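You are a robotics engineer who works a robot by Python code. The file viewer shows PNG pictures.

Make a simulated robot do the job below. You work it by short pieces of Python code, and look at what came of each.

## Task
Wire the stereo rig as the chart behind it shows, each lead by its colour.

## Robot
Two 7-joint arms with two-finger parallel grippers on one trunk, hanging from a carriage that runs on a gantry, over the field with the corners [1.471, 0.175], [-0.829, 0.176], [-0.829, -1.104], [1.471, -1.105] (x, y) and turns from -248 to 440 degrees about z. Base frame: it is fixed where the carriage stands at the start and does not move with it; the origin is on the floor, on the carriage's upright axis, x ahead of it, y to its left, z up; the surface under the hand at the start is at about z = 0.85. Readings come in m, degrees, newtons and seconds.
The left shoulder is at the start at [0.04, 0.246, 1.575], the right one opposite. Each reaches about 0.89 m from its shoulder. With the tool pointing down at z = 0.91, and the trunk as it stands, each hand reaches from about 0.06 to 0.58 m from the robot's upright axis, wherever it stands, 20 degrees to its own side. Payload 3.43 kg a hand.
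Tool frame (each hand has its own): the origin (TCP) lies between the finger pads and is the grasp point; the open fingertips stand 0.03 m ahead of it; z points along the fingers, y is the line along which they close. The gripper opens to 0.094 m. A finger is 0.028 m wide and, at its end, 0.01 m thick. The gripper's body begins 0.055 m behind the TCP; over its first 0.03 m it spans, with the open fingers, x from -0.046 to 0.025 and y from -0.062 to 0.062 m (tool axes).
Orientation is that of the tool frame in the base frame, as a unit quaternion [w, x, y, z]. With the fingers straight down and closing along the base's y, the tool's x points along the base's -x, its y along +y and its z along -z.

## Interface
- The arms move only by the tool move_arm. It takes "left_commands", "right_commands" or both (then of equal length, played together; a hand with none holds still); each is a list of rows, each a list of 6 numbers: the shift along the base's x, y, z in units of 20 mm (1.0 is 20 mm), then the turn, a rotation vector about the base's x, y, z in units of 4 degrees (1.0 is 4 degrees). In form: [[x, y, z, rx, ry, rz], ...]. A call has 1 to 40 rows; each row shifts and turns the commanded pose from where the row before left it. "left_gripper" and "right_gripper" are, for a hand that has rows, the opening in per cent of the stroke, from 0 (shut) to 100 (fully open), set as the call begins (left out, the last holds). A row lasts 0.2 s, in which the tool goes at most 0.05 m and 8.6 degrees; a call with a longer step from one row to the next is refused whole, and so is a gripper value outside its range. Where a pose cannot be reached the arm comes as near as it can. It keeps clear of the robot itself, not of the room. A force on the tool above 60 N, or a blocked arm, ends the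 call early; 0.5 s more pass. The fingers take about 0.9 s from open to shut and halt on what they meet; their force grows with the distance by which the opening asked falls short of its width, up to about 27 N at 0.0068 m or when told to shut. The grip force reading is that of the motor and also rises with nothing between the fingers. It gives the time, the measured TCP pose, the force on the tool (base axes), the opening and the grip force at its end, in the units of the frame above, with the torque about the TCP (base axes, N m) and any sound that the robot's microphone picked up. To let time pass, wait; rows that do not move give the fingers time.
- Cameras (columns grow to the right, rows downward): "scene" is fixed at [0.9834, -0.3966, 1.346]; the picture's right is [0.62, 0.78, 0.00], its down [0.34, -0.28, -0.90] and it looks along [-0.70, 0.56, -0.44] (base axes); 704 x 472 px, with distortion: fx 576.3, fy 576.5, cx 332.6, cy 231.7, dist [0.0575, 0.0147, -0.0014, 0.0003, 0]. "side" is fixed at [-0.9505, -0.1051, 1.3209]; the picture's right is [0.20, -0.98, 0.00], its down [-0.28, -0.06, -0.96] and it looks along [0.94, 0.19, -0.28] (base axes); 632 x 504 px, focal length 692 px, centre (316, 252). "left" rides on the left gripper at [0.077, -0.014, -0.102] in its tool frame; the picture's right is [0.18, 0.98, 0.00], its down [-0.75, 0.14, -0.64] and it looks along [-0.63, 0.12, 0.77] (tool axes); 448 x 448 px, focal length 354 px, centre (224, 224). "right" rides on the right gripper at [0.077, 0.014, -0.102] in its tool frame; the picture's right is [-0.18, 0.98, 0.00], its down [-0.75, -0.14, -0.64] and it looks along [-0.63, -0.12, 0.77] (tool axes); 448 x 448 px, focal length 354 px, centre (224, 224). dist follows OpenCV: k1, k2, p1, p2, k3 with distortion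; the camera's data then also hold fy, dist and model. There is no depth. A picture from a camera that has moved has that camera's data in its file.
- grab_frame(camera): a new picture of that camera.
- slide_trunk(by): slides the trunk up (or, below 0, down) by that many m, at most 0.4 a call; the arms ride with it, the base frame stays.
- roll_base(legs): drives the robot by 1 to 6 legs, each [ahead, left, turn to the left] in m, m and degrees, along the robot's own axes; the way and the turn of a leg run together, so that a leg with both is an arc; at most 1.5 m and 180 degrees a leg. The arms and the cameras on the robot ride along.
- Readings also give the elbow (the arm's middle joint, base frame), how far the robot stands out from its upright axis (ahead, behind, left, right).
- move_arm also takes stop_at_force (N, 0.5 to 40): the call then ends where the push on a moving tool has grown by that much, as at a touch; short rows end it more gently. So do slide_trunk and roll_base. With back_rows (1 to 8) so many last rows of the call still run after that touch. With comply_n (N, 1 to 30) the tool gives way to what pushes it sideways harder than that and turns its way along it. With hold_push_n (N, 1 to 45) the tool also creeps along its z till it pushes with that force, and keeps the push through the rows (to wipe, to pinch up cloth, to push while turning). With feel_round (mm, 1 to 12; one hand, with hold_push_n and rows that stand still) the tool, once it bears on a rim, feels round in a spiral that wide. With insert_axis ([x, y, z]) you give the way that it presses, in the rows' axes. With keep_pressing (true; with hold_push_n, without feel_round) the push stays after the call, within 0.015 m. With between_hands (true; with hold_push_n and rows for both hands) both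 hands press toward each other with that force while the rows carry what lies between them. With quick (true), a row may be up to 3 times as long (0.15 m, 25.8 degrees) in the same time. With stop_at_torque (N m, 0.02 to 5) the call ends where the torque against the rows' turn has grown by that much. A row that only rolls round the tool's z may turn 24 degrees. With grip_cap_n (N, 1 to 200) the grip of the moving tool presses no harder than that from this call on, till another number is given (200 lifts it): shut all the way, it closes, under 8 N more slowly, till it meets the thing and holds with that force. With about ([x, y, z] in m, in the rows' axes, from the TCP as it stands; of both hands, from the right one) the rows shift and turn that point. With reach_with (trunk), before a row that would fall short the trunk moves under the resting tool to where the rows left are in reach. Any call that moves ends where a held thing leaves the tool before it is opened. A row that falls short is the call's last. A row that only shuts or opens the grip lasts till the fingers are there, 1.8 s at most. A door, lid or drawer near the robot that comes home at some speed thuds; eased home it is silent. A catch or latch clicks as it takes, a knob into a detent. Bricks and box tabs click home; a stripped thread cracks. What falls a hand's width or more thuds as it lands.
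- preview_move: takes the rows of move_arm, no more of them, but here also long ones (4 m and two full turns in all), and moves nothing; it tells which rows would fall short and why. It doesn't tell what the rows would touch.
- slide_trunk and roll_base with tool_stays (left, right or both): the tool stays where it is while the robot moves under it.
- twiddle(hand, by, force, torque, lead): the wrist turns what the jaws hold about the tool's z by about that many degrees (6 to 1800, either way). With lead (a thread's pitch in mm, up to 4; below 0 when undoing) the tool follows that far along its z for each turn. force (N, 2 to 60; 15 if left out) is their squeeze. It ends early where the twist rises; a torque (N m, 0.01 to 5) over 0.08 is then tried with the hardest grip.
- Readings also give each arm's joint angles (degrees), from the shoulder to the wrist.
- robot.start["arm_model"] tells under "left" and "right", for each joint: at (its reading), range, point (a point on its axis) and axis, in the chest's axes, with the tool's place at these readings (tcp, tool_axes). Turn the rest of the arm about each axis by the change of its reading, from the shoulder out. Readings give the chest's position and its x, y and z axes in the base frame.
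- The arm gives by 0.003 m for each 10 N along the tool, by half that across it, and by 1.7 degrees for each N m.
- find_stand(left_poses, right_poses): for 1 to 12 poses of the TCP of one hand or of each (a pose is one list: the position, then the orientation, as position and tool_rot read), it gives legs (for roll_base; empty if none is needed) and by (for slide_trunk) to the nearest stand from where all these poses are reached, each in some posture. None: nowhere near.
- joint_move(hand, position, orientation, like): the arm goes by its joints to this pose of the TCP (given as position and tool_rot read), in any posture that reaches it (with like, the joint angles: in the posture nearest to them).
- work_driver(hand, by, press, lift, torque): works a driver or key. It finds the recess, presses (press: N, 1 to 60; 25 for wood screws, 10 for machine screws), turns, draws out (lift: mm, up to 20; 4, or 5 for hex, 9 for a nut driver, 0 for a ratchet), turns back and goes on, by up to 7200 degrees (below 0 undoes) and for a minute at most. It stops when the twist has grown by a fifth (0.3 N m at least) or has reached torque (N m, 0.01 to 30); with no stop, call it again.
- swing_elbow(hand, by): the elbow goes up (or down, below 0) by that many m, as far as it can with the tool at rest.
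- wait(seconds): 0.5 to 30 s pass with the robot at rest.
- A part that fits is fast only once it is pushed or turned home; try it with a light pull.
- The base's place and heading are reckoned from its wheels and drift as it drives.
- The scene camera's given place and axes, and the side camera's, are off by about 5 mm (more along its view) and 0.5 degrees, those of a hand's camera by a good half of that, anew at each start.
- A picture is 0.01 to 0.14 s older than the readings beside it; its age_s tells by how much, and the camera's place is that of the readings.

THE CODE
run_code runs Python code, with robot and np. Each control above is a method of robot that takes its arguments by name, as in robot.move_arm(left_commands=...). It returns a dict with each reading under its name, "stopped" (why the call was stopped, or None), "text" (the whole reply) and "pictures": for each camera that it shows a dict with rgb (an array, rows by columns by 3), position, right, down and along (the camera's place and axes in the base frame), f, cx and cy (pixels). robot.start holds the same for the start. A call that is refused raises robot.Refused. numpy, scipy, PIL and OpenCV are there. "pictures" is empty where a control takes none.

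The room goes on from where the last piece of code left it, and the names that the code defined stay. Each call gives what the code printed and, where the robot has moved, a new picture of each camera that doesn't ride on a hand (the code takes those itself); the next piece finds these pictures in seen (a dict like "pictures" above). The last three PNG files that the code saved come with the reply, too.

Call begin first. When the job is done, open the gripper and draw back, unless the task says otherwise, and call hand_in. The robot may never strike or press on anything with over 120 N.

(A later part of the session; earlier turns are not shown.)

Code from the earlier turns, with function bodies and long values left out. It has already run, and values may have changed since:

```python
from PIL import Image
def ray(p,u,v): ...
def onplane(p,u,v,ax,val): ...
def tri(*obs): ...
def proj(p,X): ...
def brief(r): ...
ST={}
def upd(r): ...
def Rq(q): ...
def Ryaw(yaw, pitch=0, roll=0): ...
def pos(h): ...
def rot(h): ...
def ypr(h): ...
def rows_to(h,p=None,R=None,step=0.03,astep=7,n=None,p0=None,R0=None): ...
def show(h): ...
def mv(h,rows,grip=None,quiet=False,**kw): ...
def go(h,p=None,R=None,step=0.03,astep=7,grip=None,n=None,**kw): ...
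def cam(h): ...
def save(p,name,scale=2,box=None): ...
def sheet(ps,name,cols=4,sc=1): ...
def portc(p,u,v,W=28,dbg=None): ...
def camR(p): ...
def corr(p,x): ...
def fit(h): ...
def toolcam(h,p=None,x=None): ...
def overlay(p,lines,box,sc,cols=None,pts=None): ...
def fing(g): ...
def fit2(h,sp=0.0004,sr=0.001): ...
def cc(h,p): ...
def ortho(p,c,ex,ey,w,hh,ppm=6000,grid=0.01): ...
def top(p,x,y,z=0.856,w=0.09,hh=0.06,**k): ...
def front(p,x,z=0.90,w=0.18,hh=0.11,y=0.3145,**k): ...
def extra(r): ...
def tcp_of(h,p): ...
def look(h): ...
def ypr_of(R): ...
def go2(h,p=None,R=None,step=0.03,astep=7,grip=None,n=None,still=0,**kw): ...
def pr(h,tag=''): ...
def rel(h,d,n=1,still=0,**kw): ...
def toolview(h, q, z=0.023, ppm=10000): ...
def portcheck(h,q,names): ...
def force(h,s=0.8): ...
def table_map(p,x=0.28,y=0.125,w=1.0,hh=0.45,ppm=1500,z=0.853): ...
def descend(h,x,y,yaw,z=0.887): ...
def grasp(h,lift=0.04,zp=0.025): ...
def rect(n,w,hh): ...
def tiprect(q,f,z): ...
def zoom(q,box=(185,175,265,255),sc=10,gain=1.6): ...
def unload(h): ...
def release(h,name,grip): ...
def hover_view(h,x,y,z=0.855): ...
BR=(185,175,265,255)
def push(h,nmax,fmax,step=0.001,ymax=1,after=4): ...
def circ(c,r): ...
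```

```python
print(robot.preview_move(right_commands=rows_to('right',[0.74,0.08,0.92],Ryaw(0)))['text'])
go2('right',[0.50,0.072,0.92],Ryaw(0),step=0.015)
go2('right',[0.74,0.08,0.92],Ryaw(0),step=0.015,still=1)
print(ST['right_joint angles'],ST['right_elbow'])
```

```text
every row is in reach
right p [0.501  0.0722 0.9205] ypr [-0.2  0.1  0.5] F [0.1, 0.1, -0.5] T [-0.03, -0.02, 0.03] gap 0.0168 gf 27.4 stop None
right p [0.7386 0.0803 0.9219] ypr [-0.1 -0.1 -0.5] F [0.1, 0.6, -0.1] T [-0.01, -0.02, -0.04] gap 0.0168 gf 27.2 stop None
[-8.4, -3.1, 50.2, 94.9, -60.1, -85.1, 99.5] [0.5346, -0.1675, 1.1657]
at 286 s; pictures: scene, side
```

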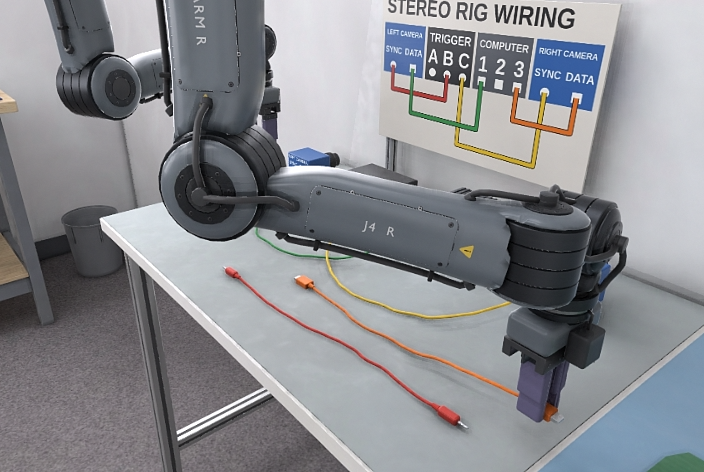

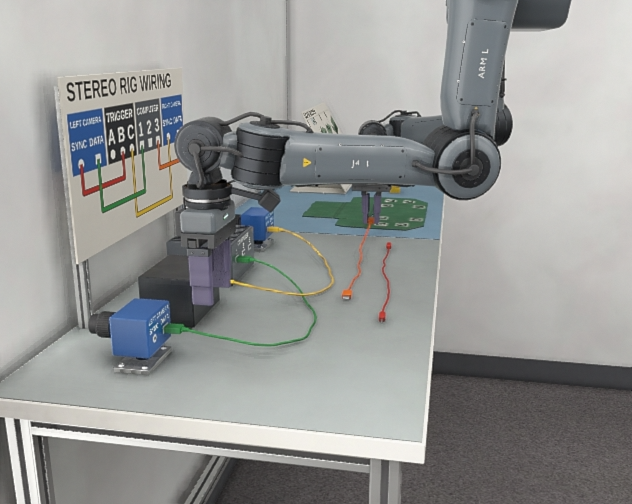

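```python
go2('right',[0.69,0.17,0.93],Ryaw(50),step=0.012,astep=5)
go2('right',[0.645,0.24,0.928],Ryaw(90),step=0.012,astep=5)
go2('right',[0.6362,0.262,0.925],Ryaw(90),step=0.008)
go2('right',[0.6362,0.276,0.9252],Ryaw(90),step=0.006,still=2);qa=pr('right')
go2('right',[0.6362,0.282,0.9252],Ryaw(90),step=0.004,still=2);q=pr('right')
box=(170,180,270,280)
sheet([overlay(k,[rect('RD',0.0195,0.012),tiprect(k,0.0266,0.0255)],box,8,cols=[(255,0,0),(255,255,0)]) for k in(qa,q)],'a.png',cols=2)
```

```text
right p [0.6903 0.1703 0.9303] ypr [50.1 -0.1  0. ] F [1.4, 0.2, -0.1] T [-0.01, 0.0, -0.03] gap 0.0168 gf 27.2 stop None
right p [0.6426 0.2392 0.9284] ypr [89.8 -0.   0.2] F [-0.3, -0.5, -0.4] T [0.0, 0.0, -0.02] gap 0.0168 gf 26.6 stop None
right p [0.6371 0.2613 0.9257] ypr [90.2  0.1  0.1] F [0.2, -0.5, 0.0] T [-0.02, 0.0, 0.03] gap 0.017 gf 26.8 stop None
right p [0.6358 0.2749 0.9246] ypr [90.2  0.1  0.1] F [0.6, -0.1, -0.5] T [-0.01, 0.0, 0.0] gap 0.017 gf 27.6 stop None
 camTCP [0.6363 0.2747 0.9235] [90.15  0.14  0.17]
right p [0.6364 0.2814 0.9255] ypr [90.2 -0.2 -0.4] F [-0.1, 0.9, 0.2] T [0.02, 0.0, 0.02] gap 0.017 gf 26.7 stop None
 camTCP [0.6355 0.2826 0.9248] [90.17 -0.18 -0.34]
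at 294 s; pictures: scene, side, a.png
```

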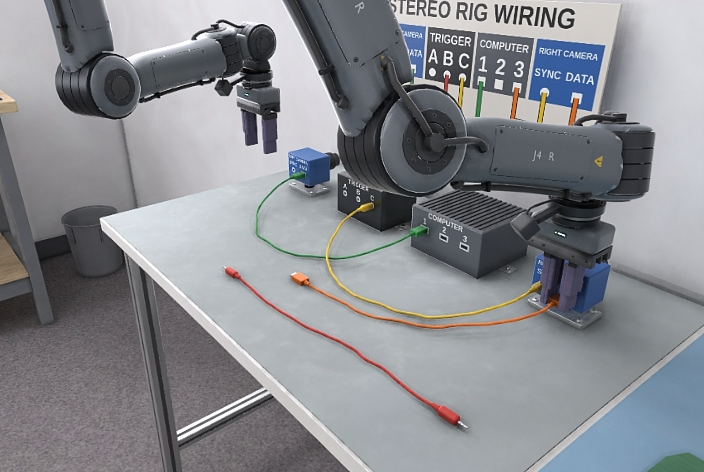

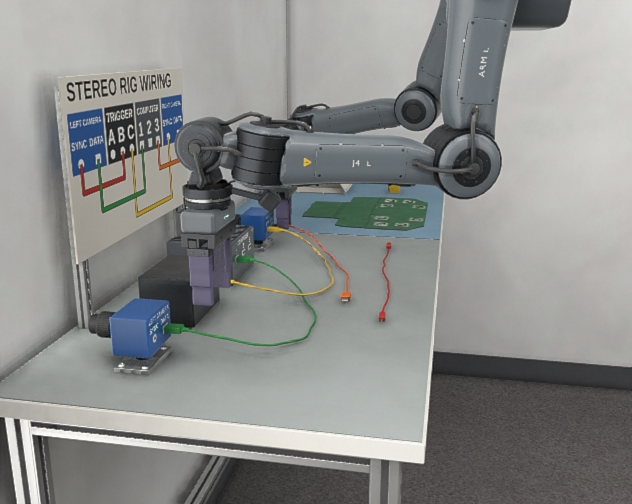

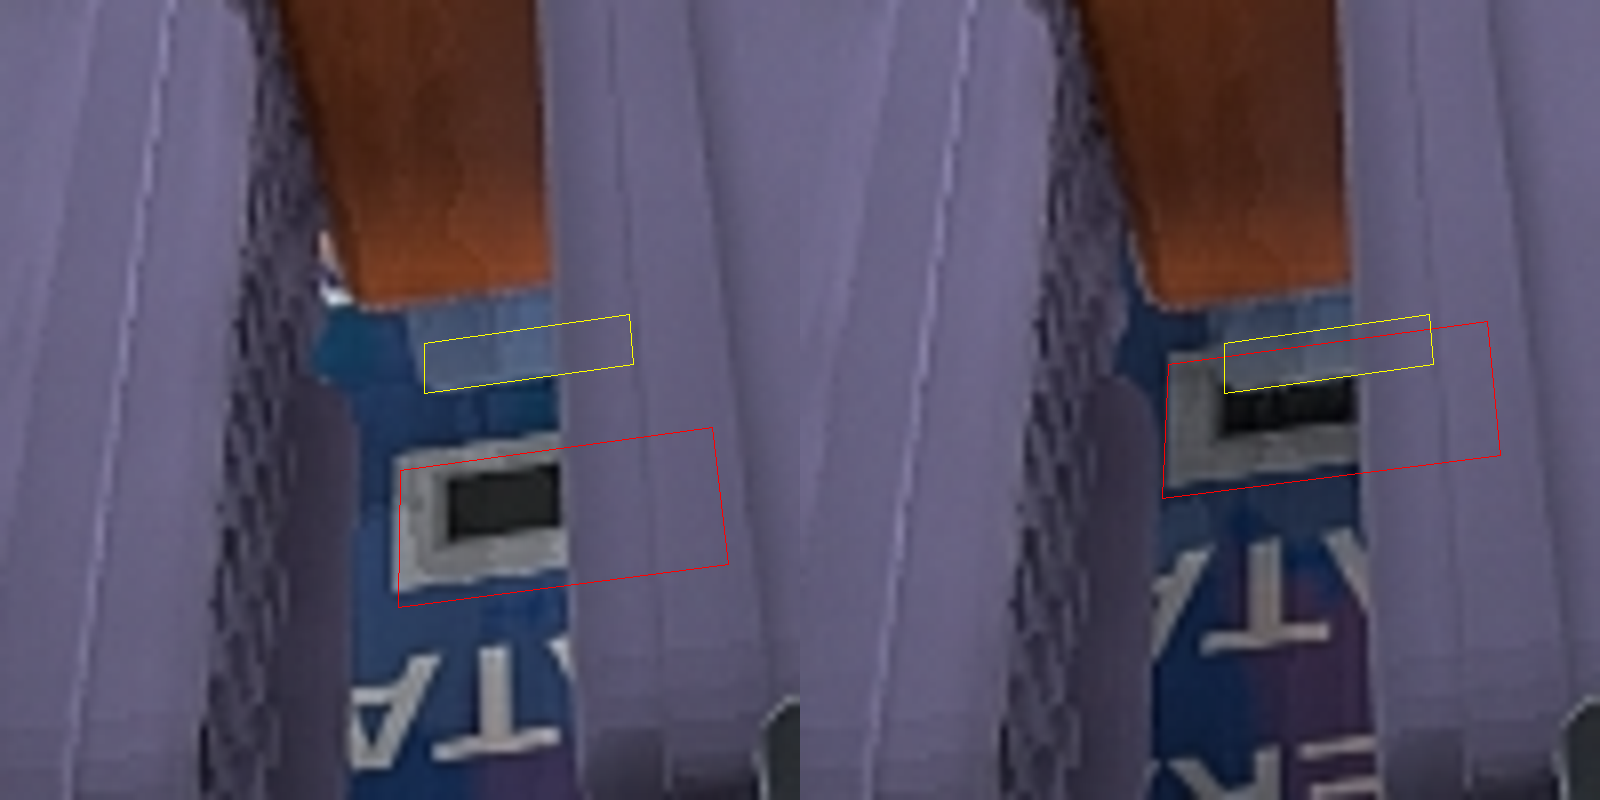

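```python
rel('right',[0.0005,0,0.0002],still=1,quiet=True)
rel('right',[0,0.009,0],n=18,stop_at_force=3);q=pr('right')
Image.fromarray(zoom(q,BR)).save('a.png')
```

```text
right p [0.6368 0.2869 0.9258] ypr [90.2 -0.3 -0.2] F [0.0, -1.6, -1.8] T [-0.09, 0.0, 0.0] gap 0.017 gf 27.2 stop stopped in row 11 (right hand): the force on the tool changed by as much as was asked; the commanded pose now lies on the row's line, as far along as the tool got
  >> stopped in row 11 (right hand): the force on the tool changed by as much as was asked; the commanded pose now lies on the row's line, as far along as the tool got
 camTCP [0.6351 0.2863 0.9254] [90.27 -0.42 -0.23]
at 297 s; pictures: scene, side, a.png
```

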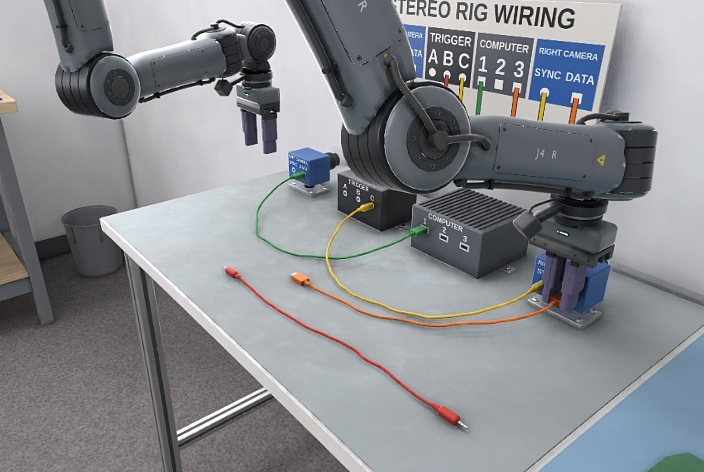

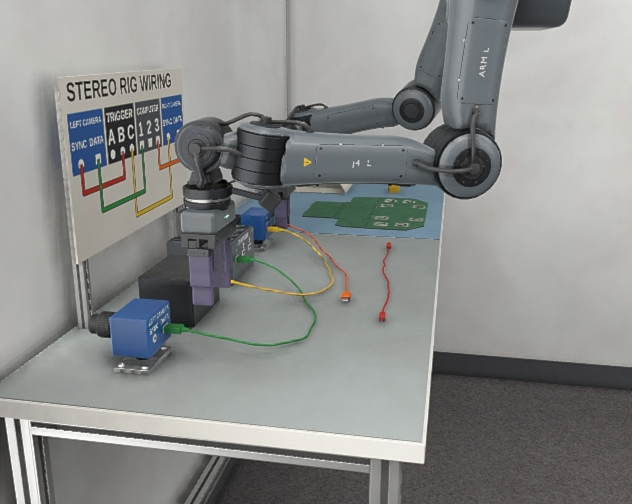

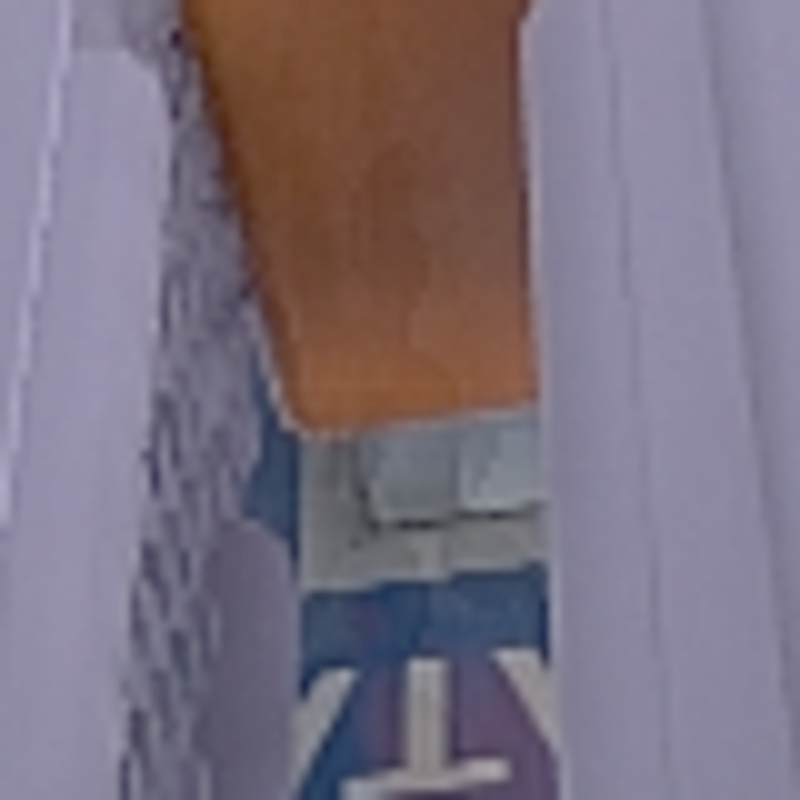

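```python
q=push('right',22,16.5,ymax=0.298,after=5)
Image.fromarray(zoom(q,BR)).save('a.png')
```

```text
0 cam [0.6352 0.2864 0.9253] read y 0.2871 ypr [90.3 -0.4 -0.3] F [-0.7, -3.3, 1.7] T [-0.08, -0.01, 0.07]
1 cam [0.6365 0.287  0.9258] read y 0.2871 ypr [90.2 -0.4 -0.2] F [-0.6, -3.6, -1.4] T [-0.12, 0.0, 0.01]
2 cam [0.6365 0.287  0.9259] read y 0.2872 ypr [90.2 -0.5 -0.2] F [-0.5, -5.1, 0.7] T [-0.13, 0.03, 0.01]
3 cam [0.6363 0.2892 0.9239] read y 0.2895 ypr [89.8 -0.2 -0.5] F [-1.5, -7.3, 2.2] T [-0.07, 0.04, 0.04]
4 cam [0.6369 0.2886 0.9252] read y 0.2896 ypr [89.9 -0.6 -0.5] F [-2.0, -7.6, 1.4] T [-0.14, 0.03, 0.03]
5 cam [0.6369 0.2891 0.9248] read y 0.2879 ypr [89.9 -0.6 -0.5] F [-1.9, -10.1, 3.0] T [-0.13, 0.06, 0.01]
6 cam [0.636  0.2892 0.9247] read y 0.2883 ypr [89.8 -0.7 -0.5] F [0.0, -10.4, 4.2] T [-0.17, 0.0, 0.0]
7 cam [0.636  0.2894 0.9247] read y 0.2884 ypr [89.8 -0.8 -0.5] F [-1.2, -12.1, 3.3] T [-0.2, 0.02, -0.01]
8 cam [0.635  0.292  0.9245] read y 0.2918 ypr [89.9 -0.7 -0.5] F [-1.5, -9.2, 2.2] T [-0.15, 0.03, 0.04]
9 cam [0.6359 0.2909 0.9253] read y 0.2923 ypr [89.9 -0.8 -0.6] F [0.0, -8.9, -0.1] T [-0.24, -0.01, 0.02]
  >> heard: snap
10 cam [0.6349 0.2937 0.9253] read y 0.2931 ypr [89.9 -0.8 -0.5] F [-0.5, -9.4, 0.1] T [-0.22, 0.07, 0.02]
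11 cam [0.6349 0.2942 0.9253] read y 0.2935 ypr [89.9 -0.8 -0.5] F [0.2, -9.0, -0.8] T [-0.25, -0.04, 0.01]
12 cam [0.6363 0.2937 0.9248] read y 0.2936 ypr [89.9 -0.9 -0.5] F [-1.1, -12.8, 0.6] T [-0.23, 0.03, 0.04]
13 cam [0.6364 0.2938 0.9249] read y 0.2938 ypr [89.9 -1.  -0.5] F [-1.5, -15.4, 3.3] T [-0.28, 0.05, 0.05]
14 cam [0.6362 0.2943 0.9254] read y 0.2938 ypr [90.1 -1.  -0.5] F [-3.9, -17.3, 4.9] T [-0.24, 0.07, 0.07]
at 311 s; pictures: scene, side, a.png
```

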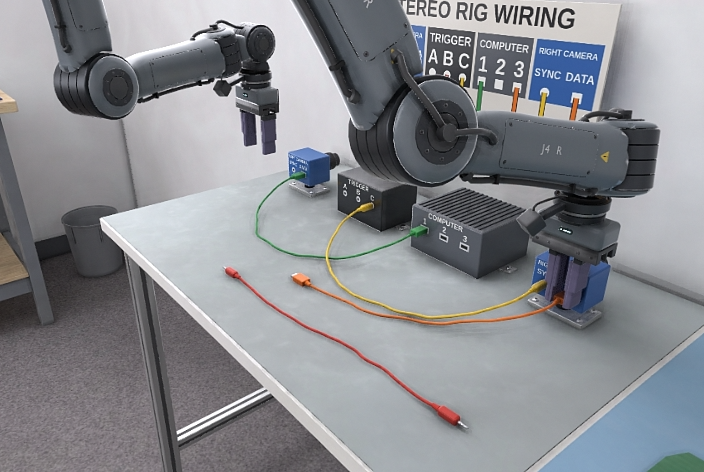

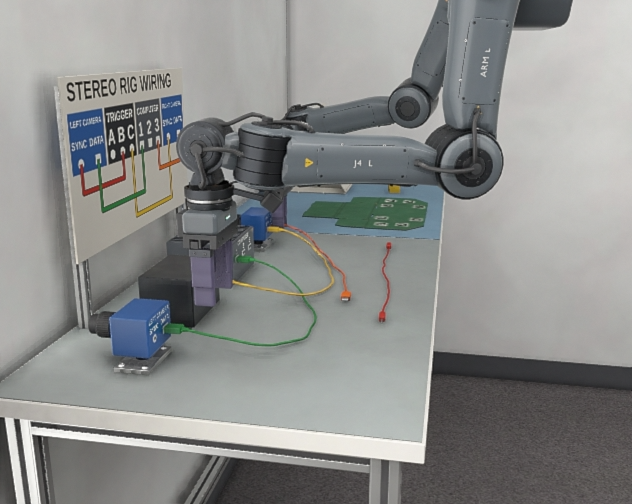

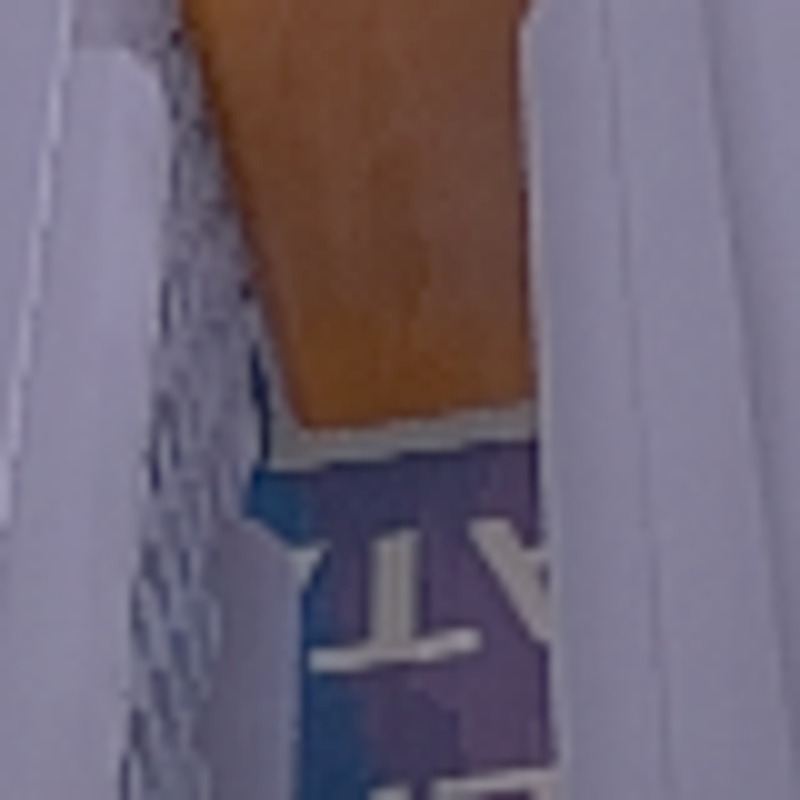

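```python
release('right','RD',29)
Image.fromarray(table_map(cam('scene'))).save('c.png')
```

```text
unloaded [ 0.3 -2.6 -8.9]
 camTCP [0.6347 0.2944 0.9251] [89.87 -0.55 -0.48]
right p [0.6365 0.2952 0.9262] ypr [89.8 -0.7 -0.6] F [0.7, -0.2, -0.1] T [-0.02, 0.02, -0.01] gap 0.0271 gf 0.0 stop None
 camTCP [0.6364 0.2946 0.9278] [89.95 -0.67 -0.53]
right p [0.6344 0.303  0.9853] ypr [90.  -0.2  0. ] F [-0.1, 0.0, -0.3] T [0.02, 0.0, -0.01] gap 0.0659 gf 0.2 stop None
 camTCP [0.6348 0.3021 0.9842] [89.98 -0.13 -0.04]
at 320 s; pictures: scene, side, a.png, b.png, c.png
```

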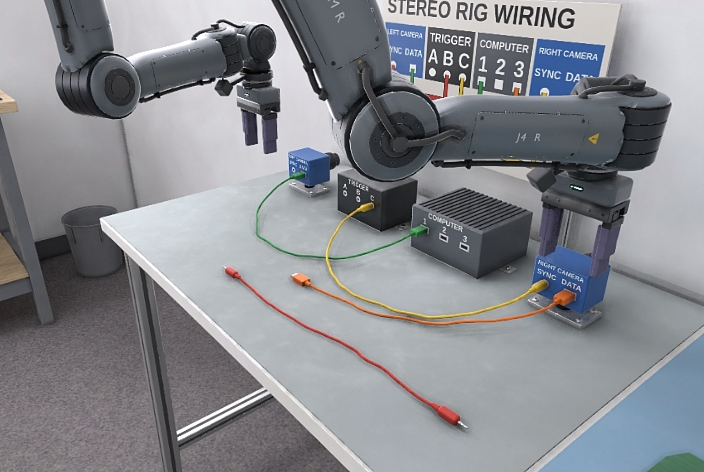

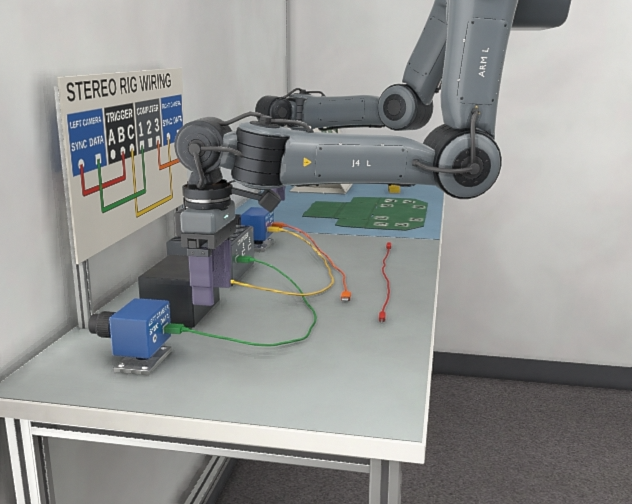

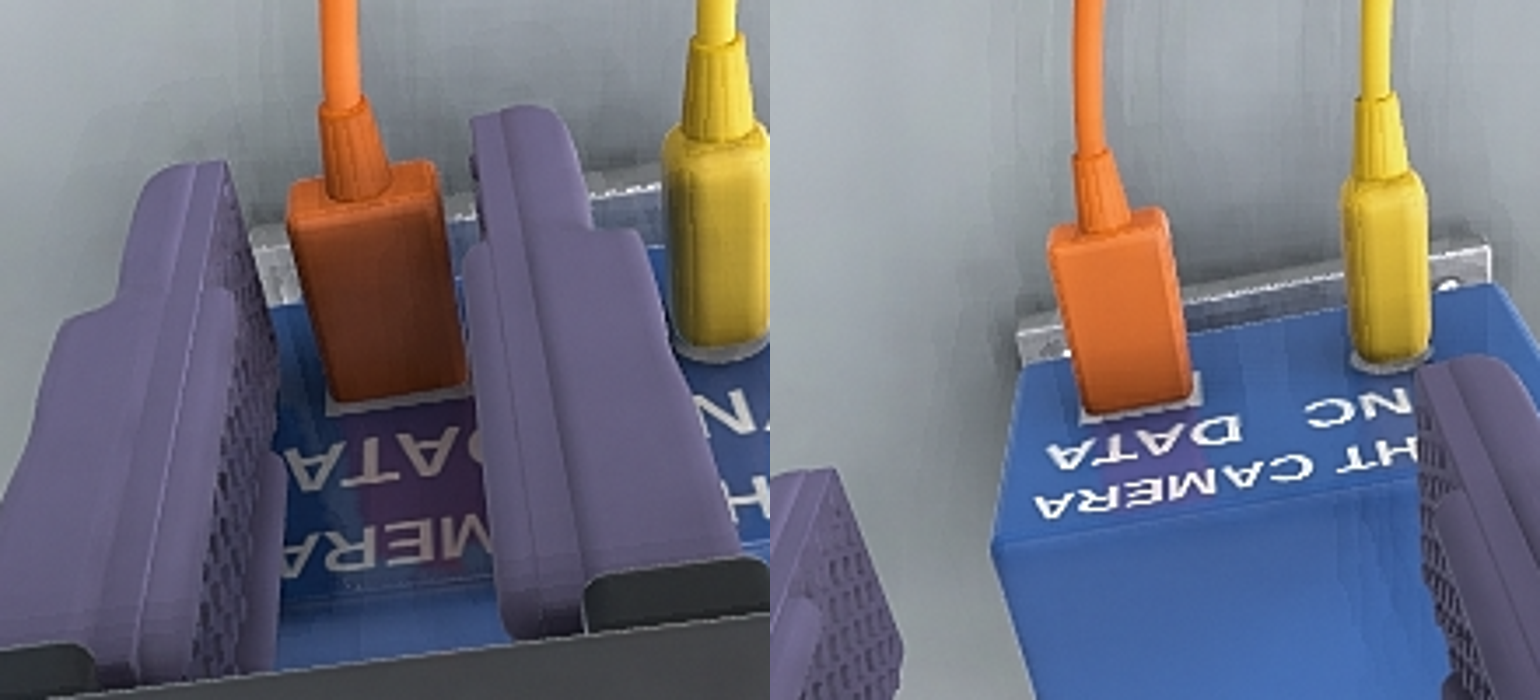

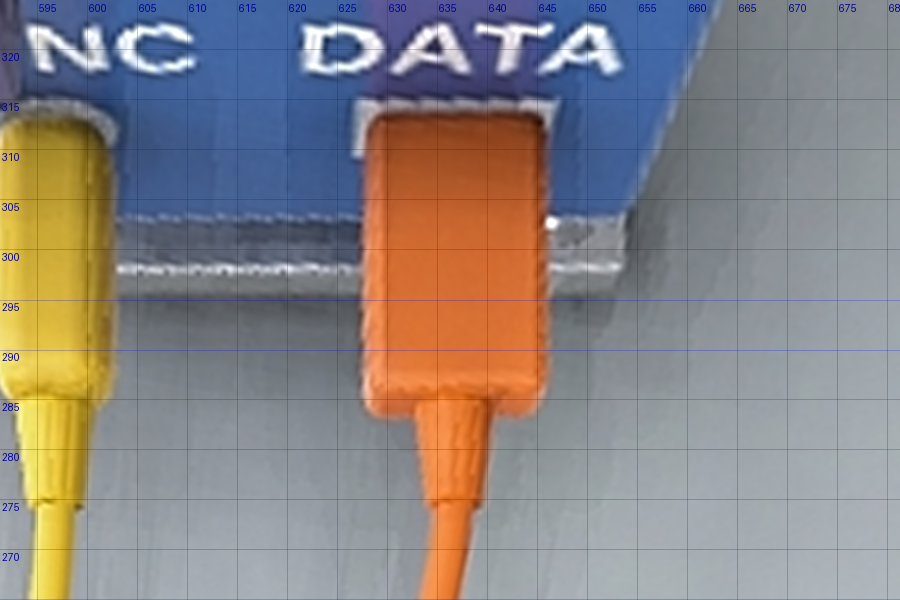

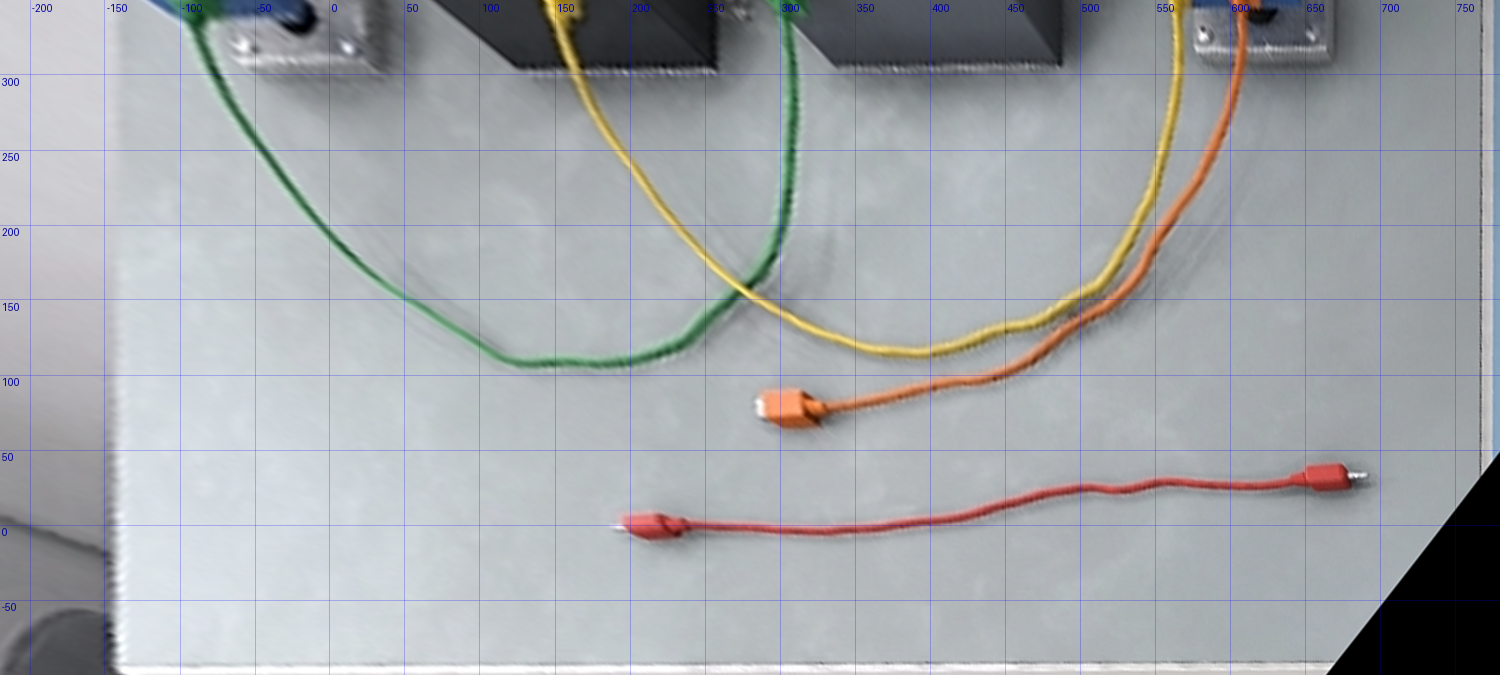

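```python
go2('right',[0.55,0.22,0.965],Ryaw(90),grip=33)
print(robot.preview_move(right_commands=rows_to('right',[0.303,0.078,0.94],Ryaw(179)))['text'])
go2('right',[0.303,0.078,0.94],Ryaw(179))
go2('right',[0.303,0.078,0.92],Ryaw(180),step=0.012,still=2)
print(ST['right_joint angles'],ST['right_elbow'])
q=hover_view('right',0.30,0.078)
```

```text
right p [0.5512 0.2214 0.9696] ypr [90.  -0.1 -0.1] F [-0.9, 0.6, 0.3] T [-0.03, -0.02, 0.03] gap 0.0309 gf 0.1 stop None
every row is in reach
right p [0.302  0.0769 0.9381] ypr [178.7  -0.    0.1] F [0.8, 0.3, -0.5] T [-0.03, -0.03, 0.01] gap 0.0309 gf 0.0 stop None
right p [0.3029 0.0775 0.9221] ypr [179.9   0.1  -0.5] F [-0.2, 0.0, 0.5] T [-0.01, 0.02, -0.02] gap 0.0309 gf 0.1 stop None
[0.6, 9.2, -42.1, 92.9, -66.1, -82.1, 17.9] [0.5633, -0.1139, 1.1642]
 camTCP [0.3023 0.077  0.9213] [179.94   0.24  -0.28]
at 325 s; pictures: scene, side, a.png, b.png
```

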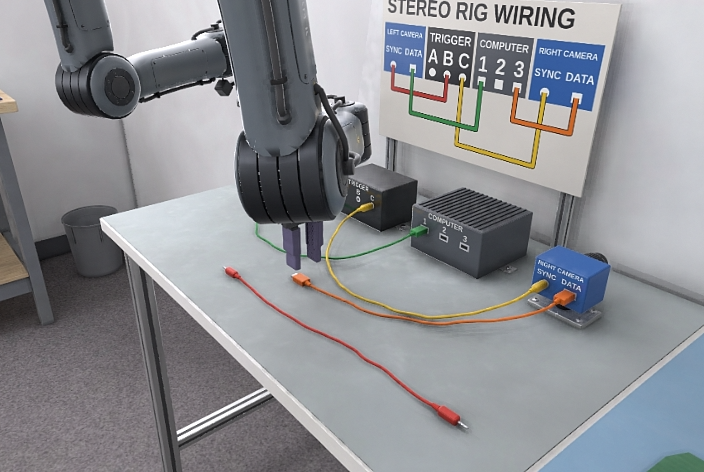

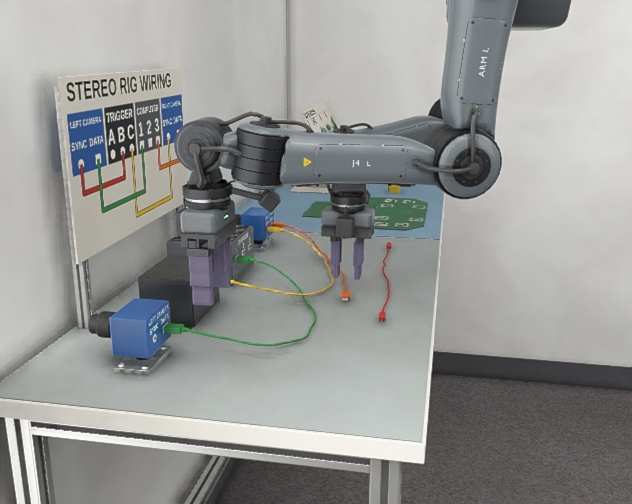

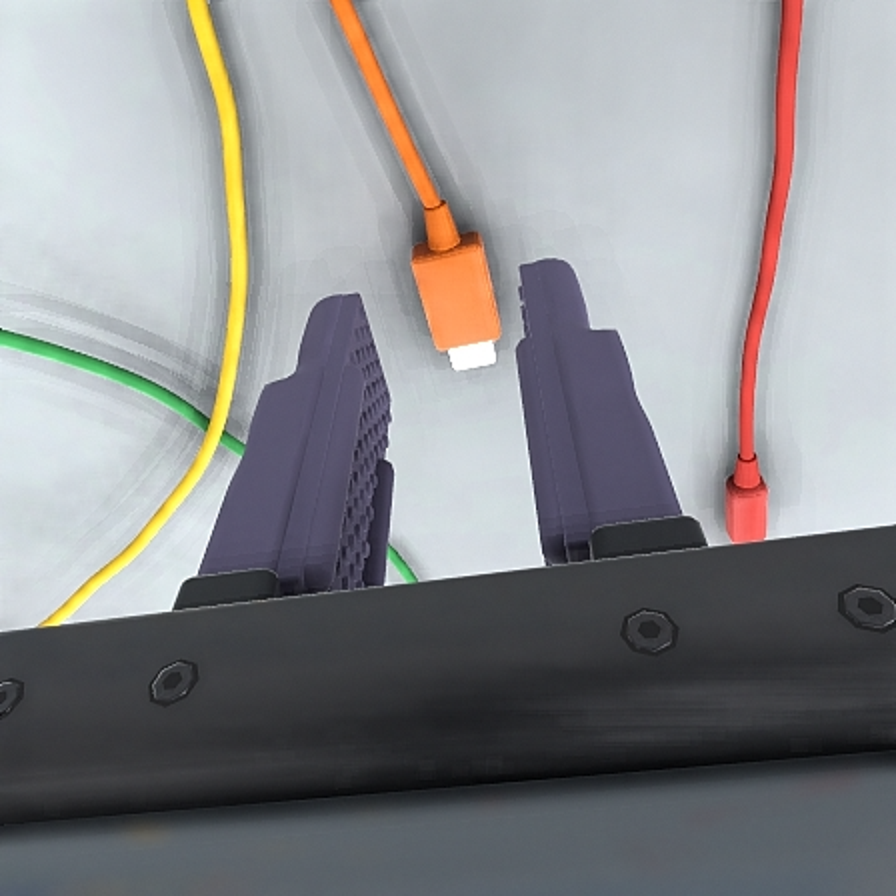

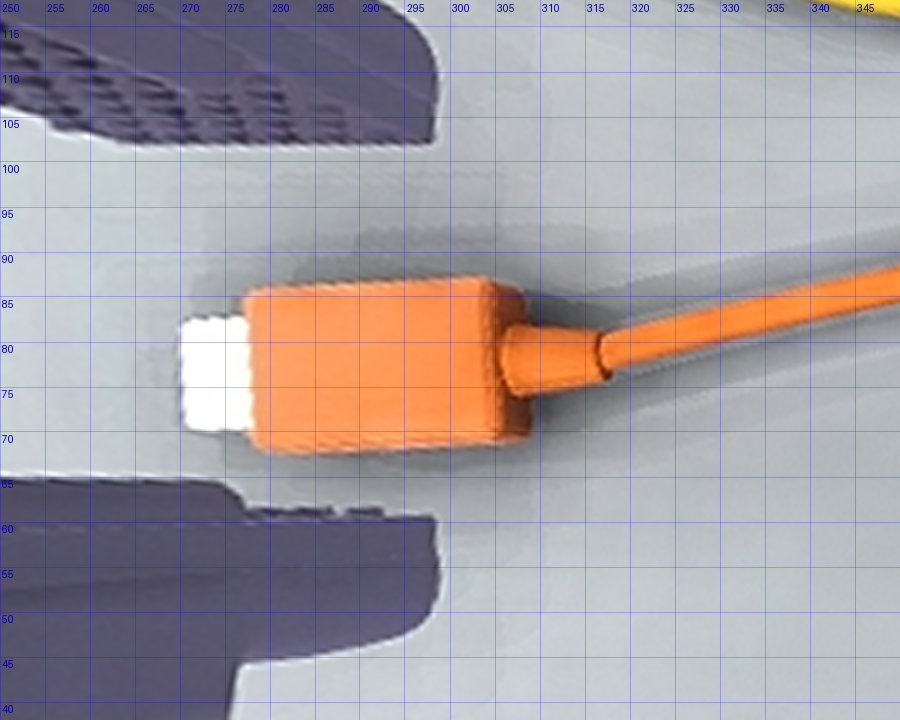

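```python
go2('right',[0.298,0.0776,0.90],Ryaw(182.8),step=0.01,still=1)
if descend('right',0.298,0.0776,182.8): grasp('right')
```

```text
right p [0.2988 0.0776 0.9006] ypr [-177.3   -0.6    0.1] F [0.0, 0.0, 0.0] T [0.0, 0.0, 0.01] gap 0.0309 gf 0.0 stop None
right p [0.2986 0.0789 0.8872] ypr [-177.3    0.1   -0.2] F [0.0, -0.3, 0.4] T [-0.03, 0.03, -0.04] gap 0.0309 gf 0.1 stop None
 camTCP [0.2998 0.0794 0.8861] [-177.3     0.03   -0.23]
  >> stopped in row 15 (right hand): the force on the tool changed by as much as was asked; the commanded pose now lies on the row's line, as far along as the tool got
touch camTCP [0.2998 0.0788 0.8794] [-177.21    0.03   -0.12]
right p [0.297  0.0781 0.88  ] ypr [-177.3   -0.    -0.2] F [0.2, 0.2, 0.7] T [0.01, 0.01, -0.01] gap 0.0309 gf 0.3 stop stopped in row 15 (right hand): the force on the tool changed by as much as was asked; the commanded pose now lies on the row's line, as far along as the tool got
right p [0.3004 0.0783 0.8818] ypr [-177.4    0.5    0.2] F [0.1, 0.3, 0.6] T [-0.01, 0.01, 0.01] gap 0.0172 gf 26.7 stop None
grasp camTCP [0.3005 0.0783 0.8795] [-177.27    0.44    0.21]
right p [0.2995 0.0782 0.9221] ypr [-177.4    0.5    0.2] F [0.5, -0.4, 0.5] T [0.0, 0.02, 0.0] gap 0.0172 gf 27.0 stop None
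lifted camTCP [0.3003 0.0789 0.9206] [-177.28    0.39    0.26]
{'z': [np.float64(0.8804444921829379), np.float64(0.8795435653622985), np.float64(0.8818), np.float64(0.8805669061442619)]}
at 334 s; pictures: scene, side, a.png
```

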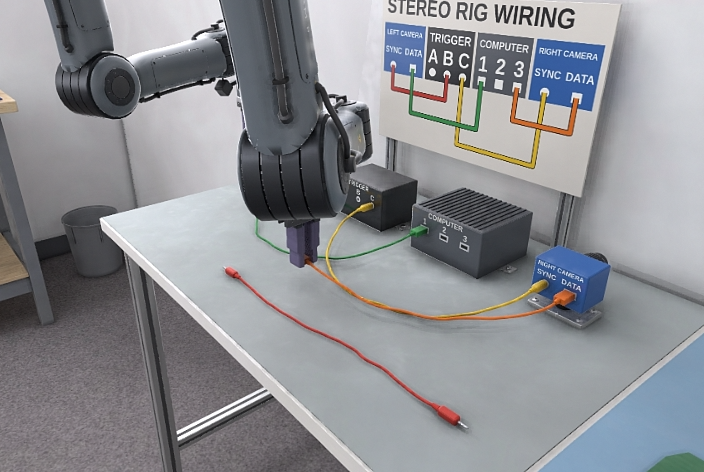

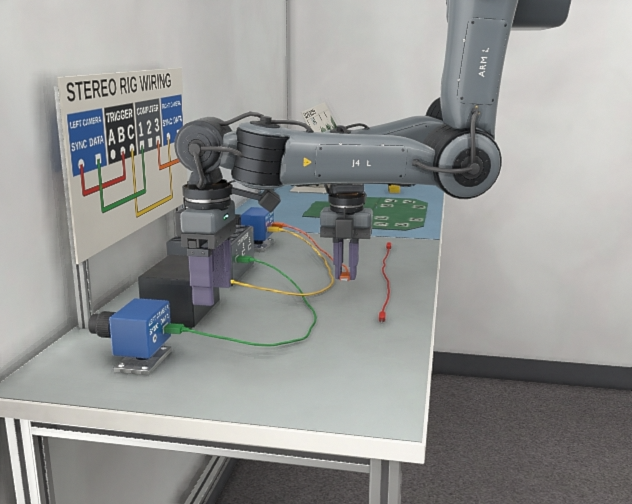

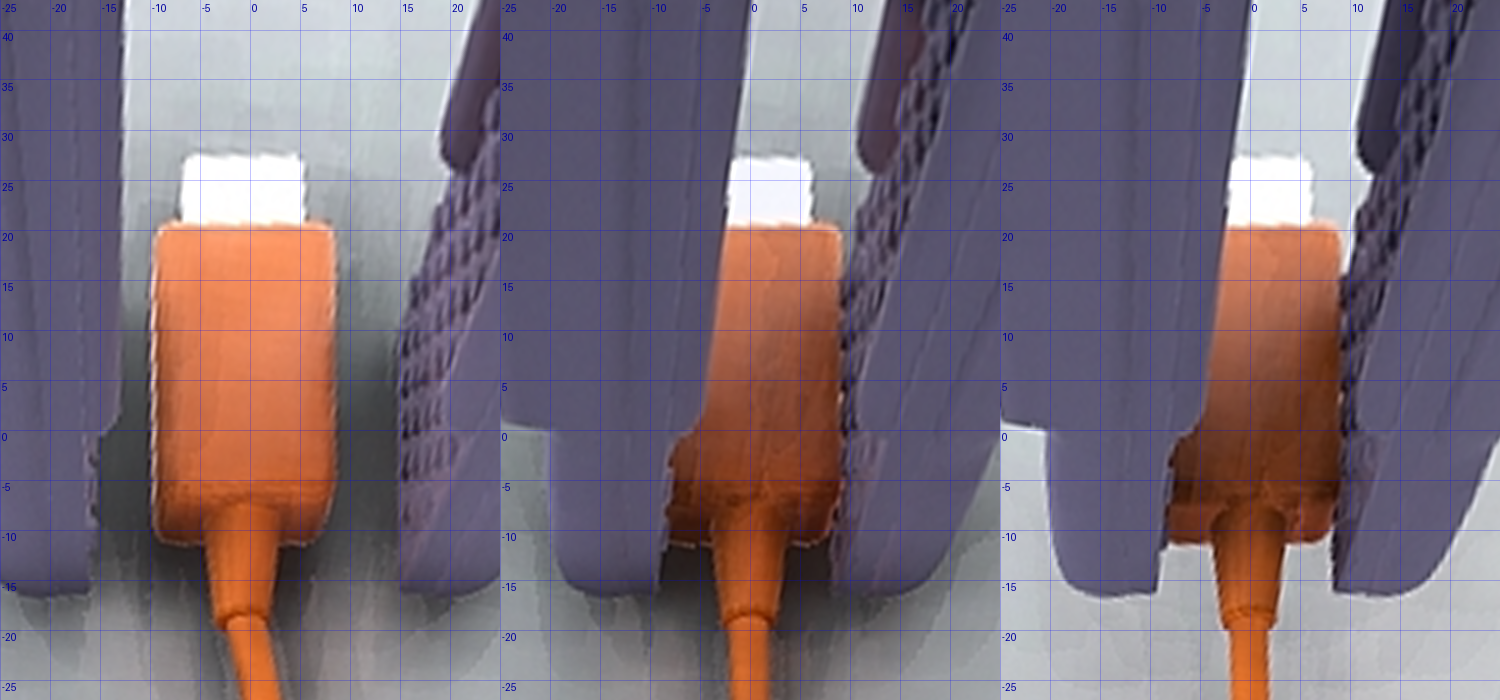

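```python
go2('right',[0.385,0.14,0.935],Ryaw(140),step=0.012,astep=5)
go2('right',[0.4422,0.245,0.928],Ryaw(90),step=0.012,astep=5)
go2('right',[0.4422,0.276,0.925],Ryaw(90,0.3),step=0.006,still=2);qa=pr('right')
go2('right',[0.4422,0.2825,0.925],Ryaw(90,0.3),step=0.004,still=2);q=pr('right')
box=(170,180,270,280)
sheet([overlay(k,[rect('3',0.0195,0.012),tiprect(k,0.026,0.0255)],box,8,cols=[(255,0,0),(255,255,0)]) for k in(qa,q)],'a.png',cols=2)
```

```text
right p [0.3838 0.1402 0.9349] ypr [139.9  -0.2  -0.1] F [0.4, 0.3, 0.1] T [0.01, -0.01, -0.01] gap 0.0172 gf 26.6 stop None
right p [0.4436 0.2456 0.9281] ypr [90.3 -0.3 -0.3] F [0.8, -0.4, -0.4] T [0.04, 0.01, 0.04] gap 0.0172 gf 27.0 stop None
right p [0.441  0.2757 0.9248] ypr [89.9  0.4 -0.2] F [0.7, 0.5, -0.3] T [-0.01, -0.01, 0.01] gap 0.0172 gf 27.0 stop None
 camTCP [0.4423 0.275  0.9257] [89.96  0.46 -0.25]
right p [0.4406 0.2813 0.9248] ypr [90.   0.4  0.6] F [-0.2, -0.2, -0.4] T [-0.01, -0.02, -0.02] gap 0.0172 gf 26.9 stop None
 camTCP [0.4413 0.2822 0.9235] [89.9   0.41  0.55]
at 341 s; pictures: scene, side, a.png
```

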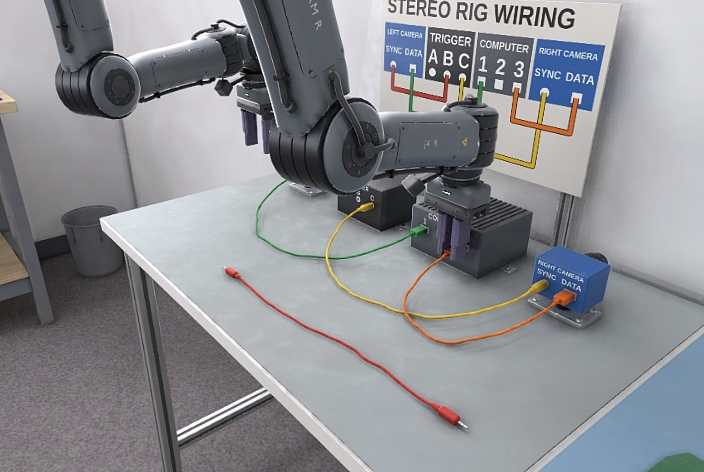

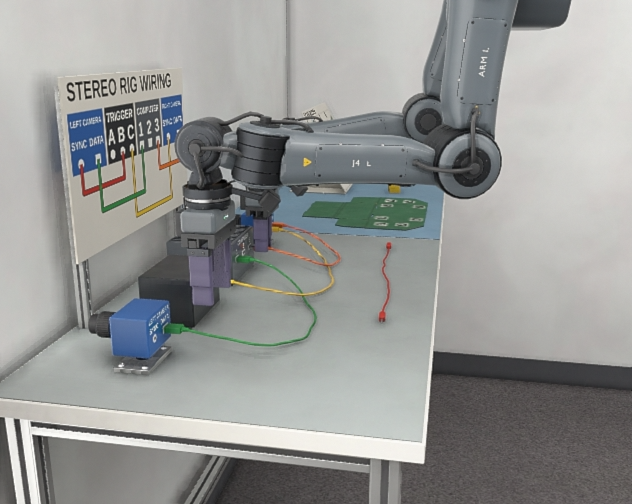

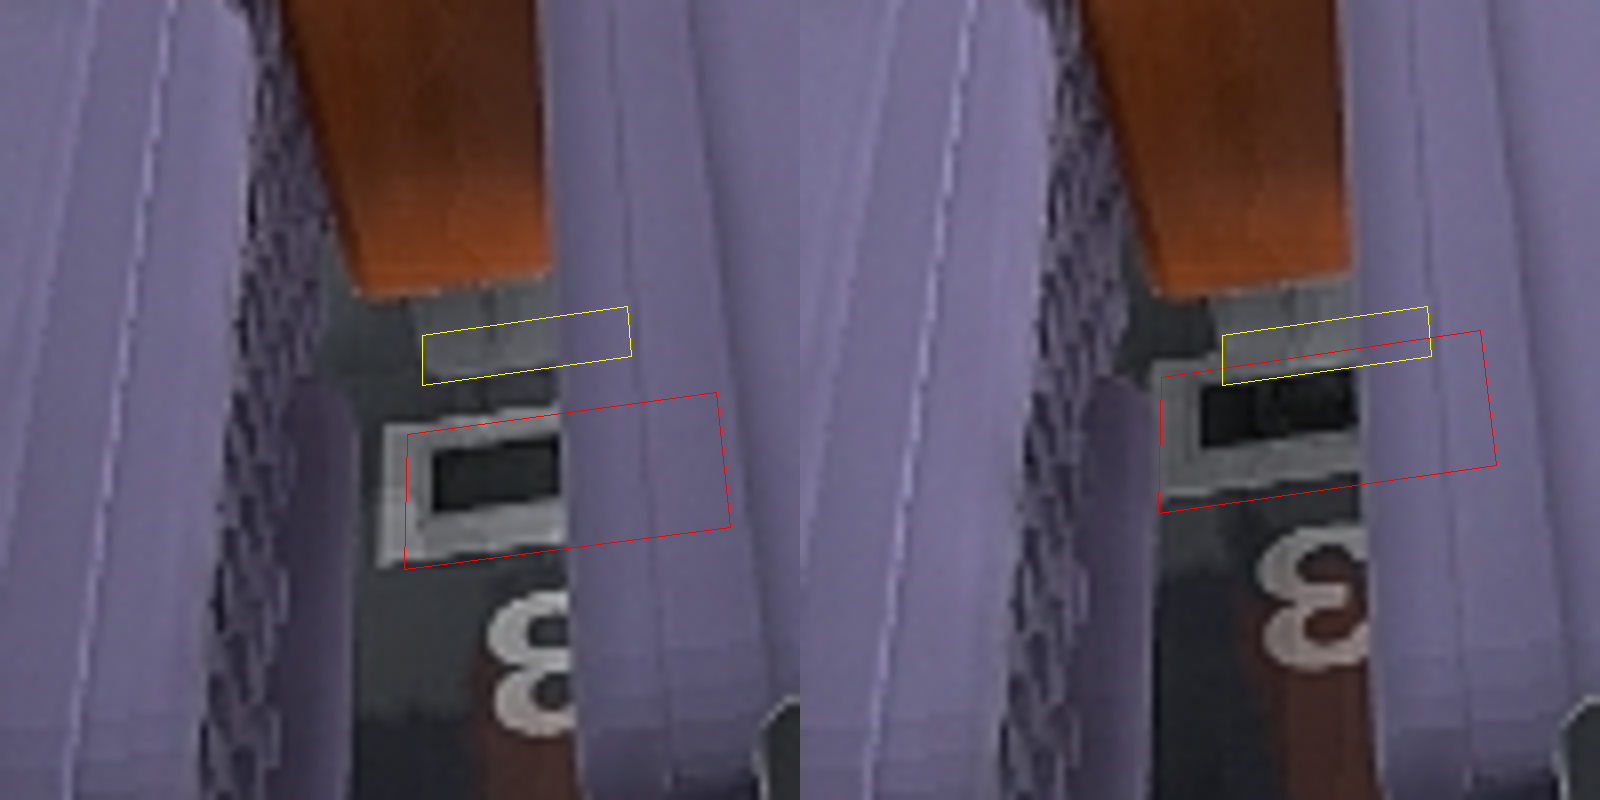

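```python
rel('right',[0.0019,0.002,0.0005],still=3,quiet=True);qa=pr('right')
rel('right',[0,0.007,0],n=14,stop_at_force=3);q=pr('right')
sheet([zoom(qa,BR),zoom(q,BR)],'a.png',cols=2)
```

```text
camTCP [0.4423 0.2846 0.9234] [89.94  0.36  0.59]
right p [0.4417 0.2841 0.925 ] ypr [90.   0.4  0.6] F [-0.7, -4.4, 7.6] T [0.14, -0.02, 0.0] gap 0.0172 gf 26.8 stop stopped in row 1 (right hand): the force on the tool changed by as much as was asked; the commanded pose now lies on the row's line, as far along as the tool got
  >> stopped in row 1 (right hand): the force on the tool changed by as much as was asked; the commanded pose now lies on the row's line, as far along as the tool got
 camTCP [0.4424 0.2846 0.9237] [89.96  0.37  0.56]
at 343 s; pictures: scene, side, a.png
```

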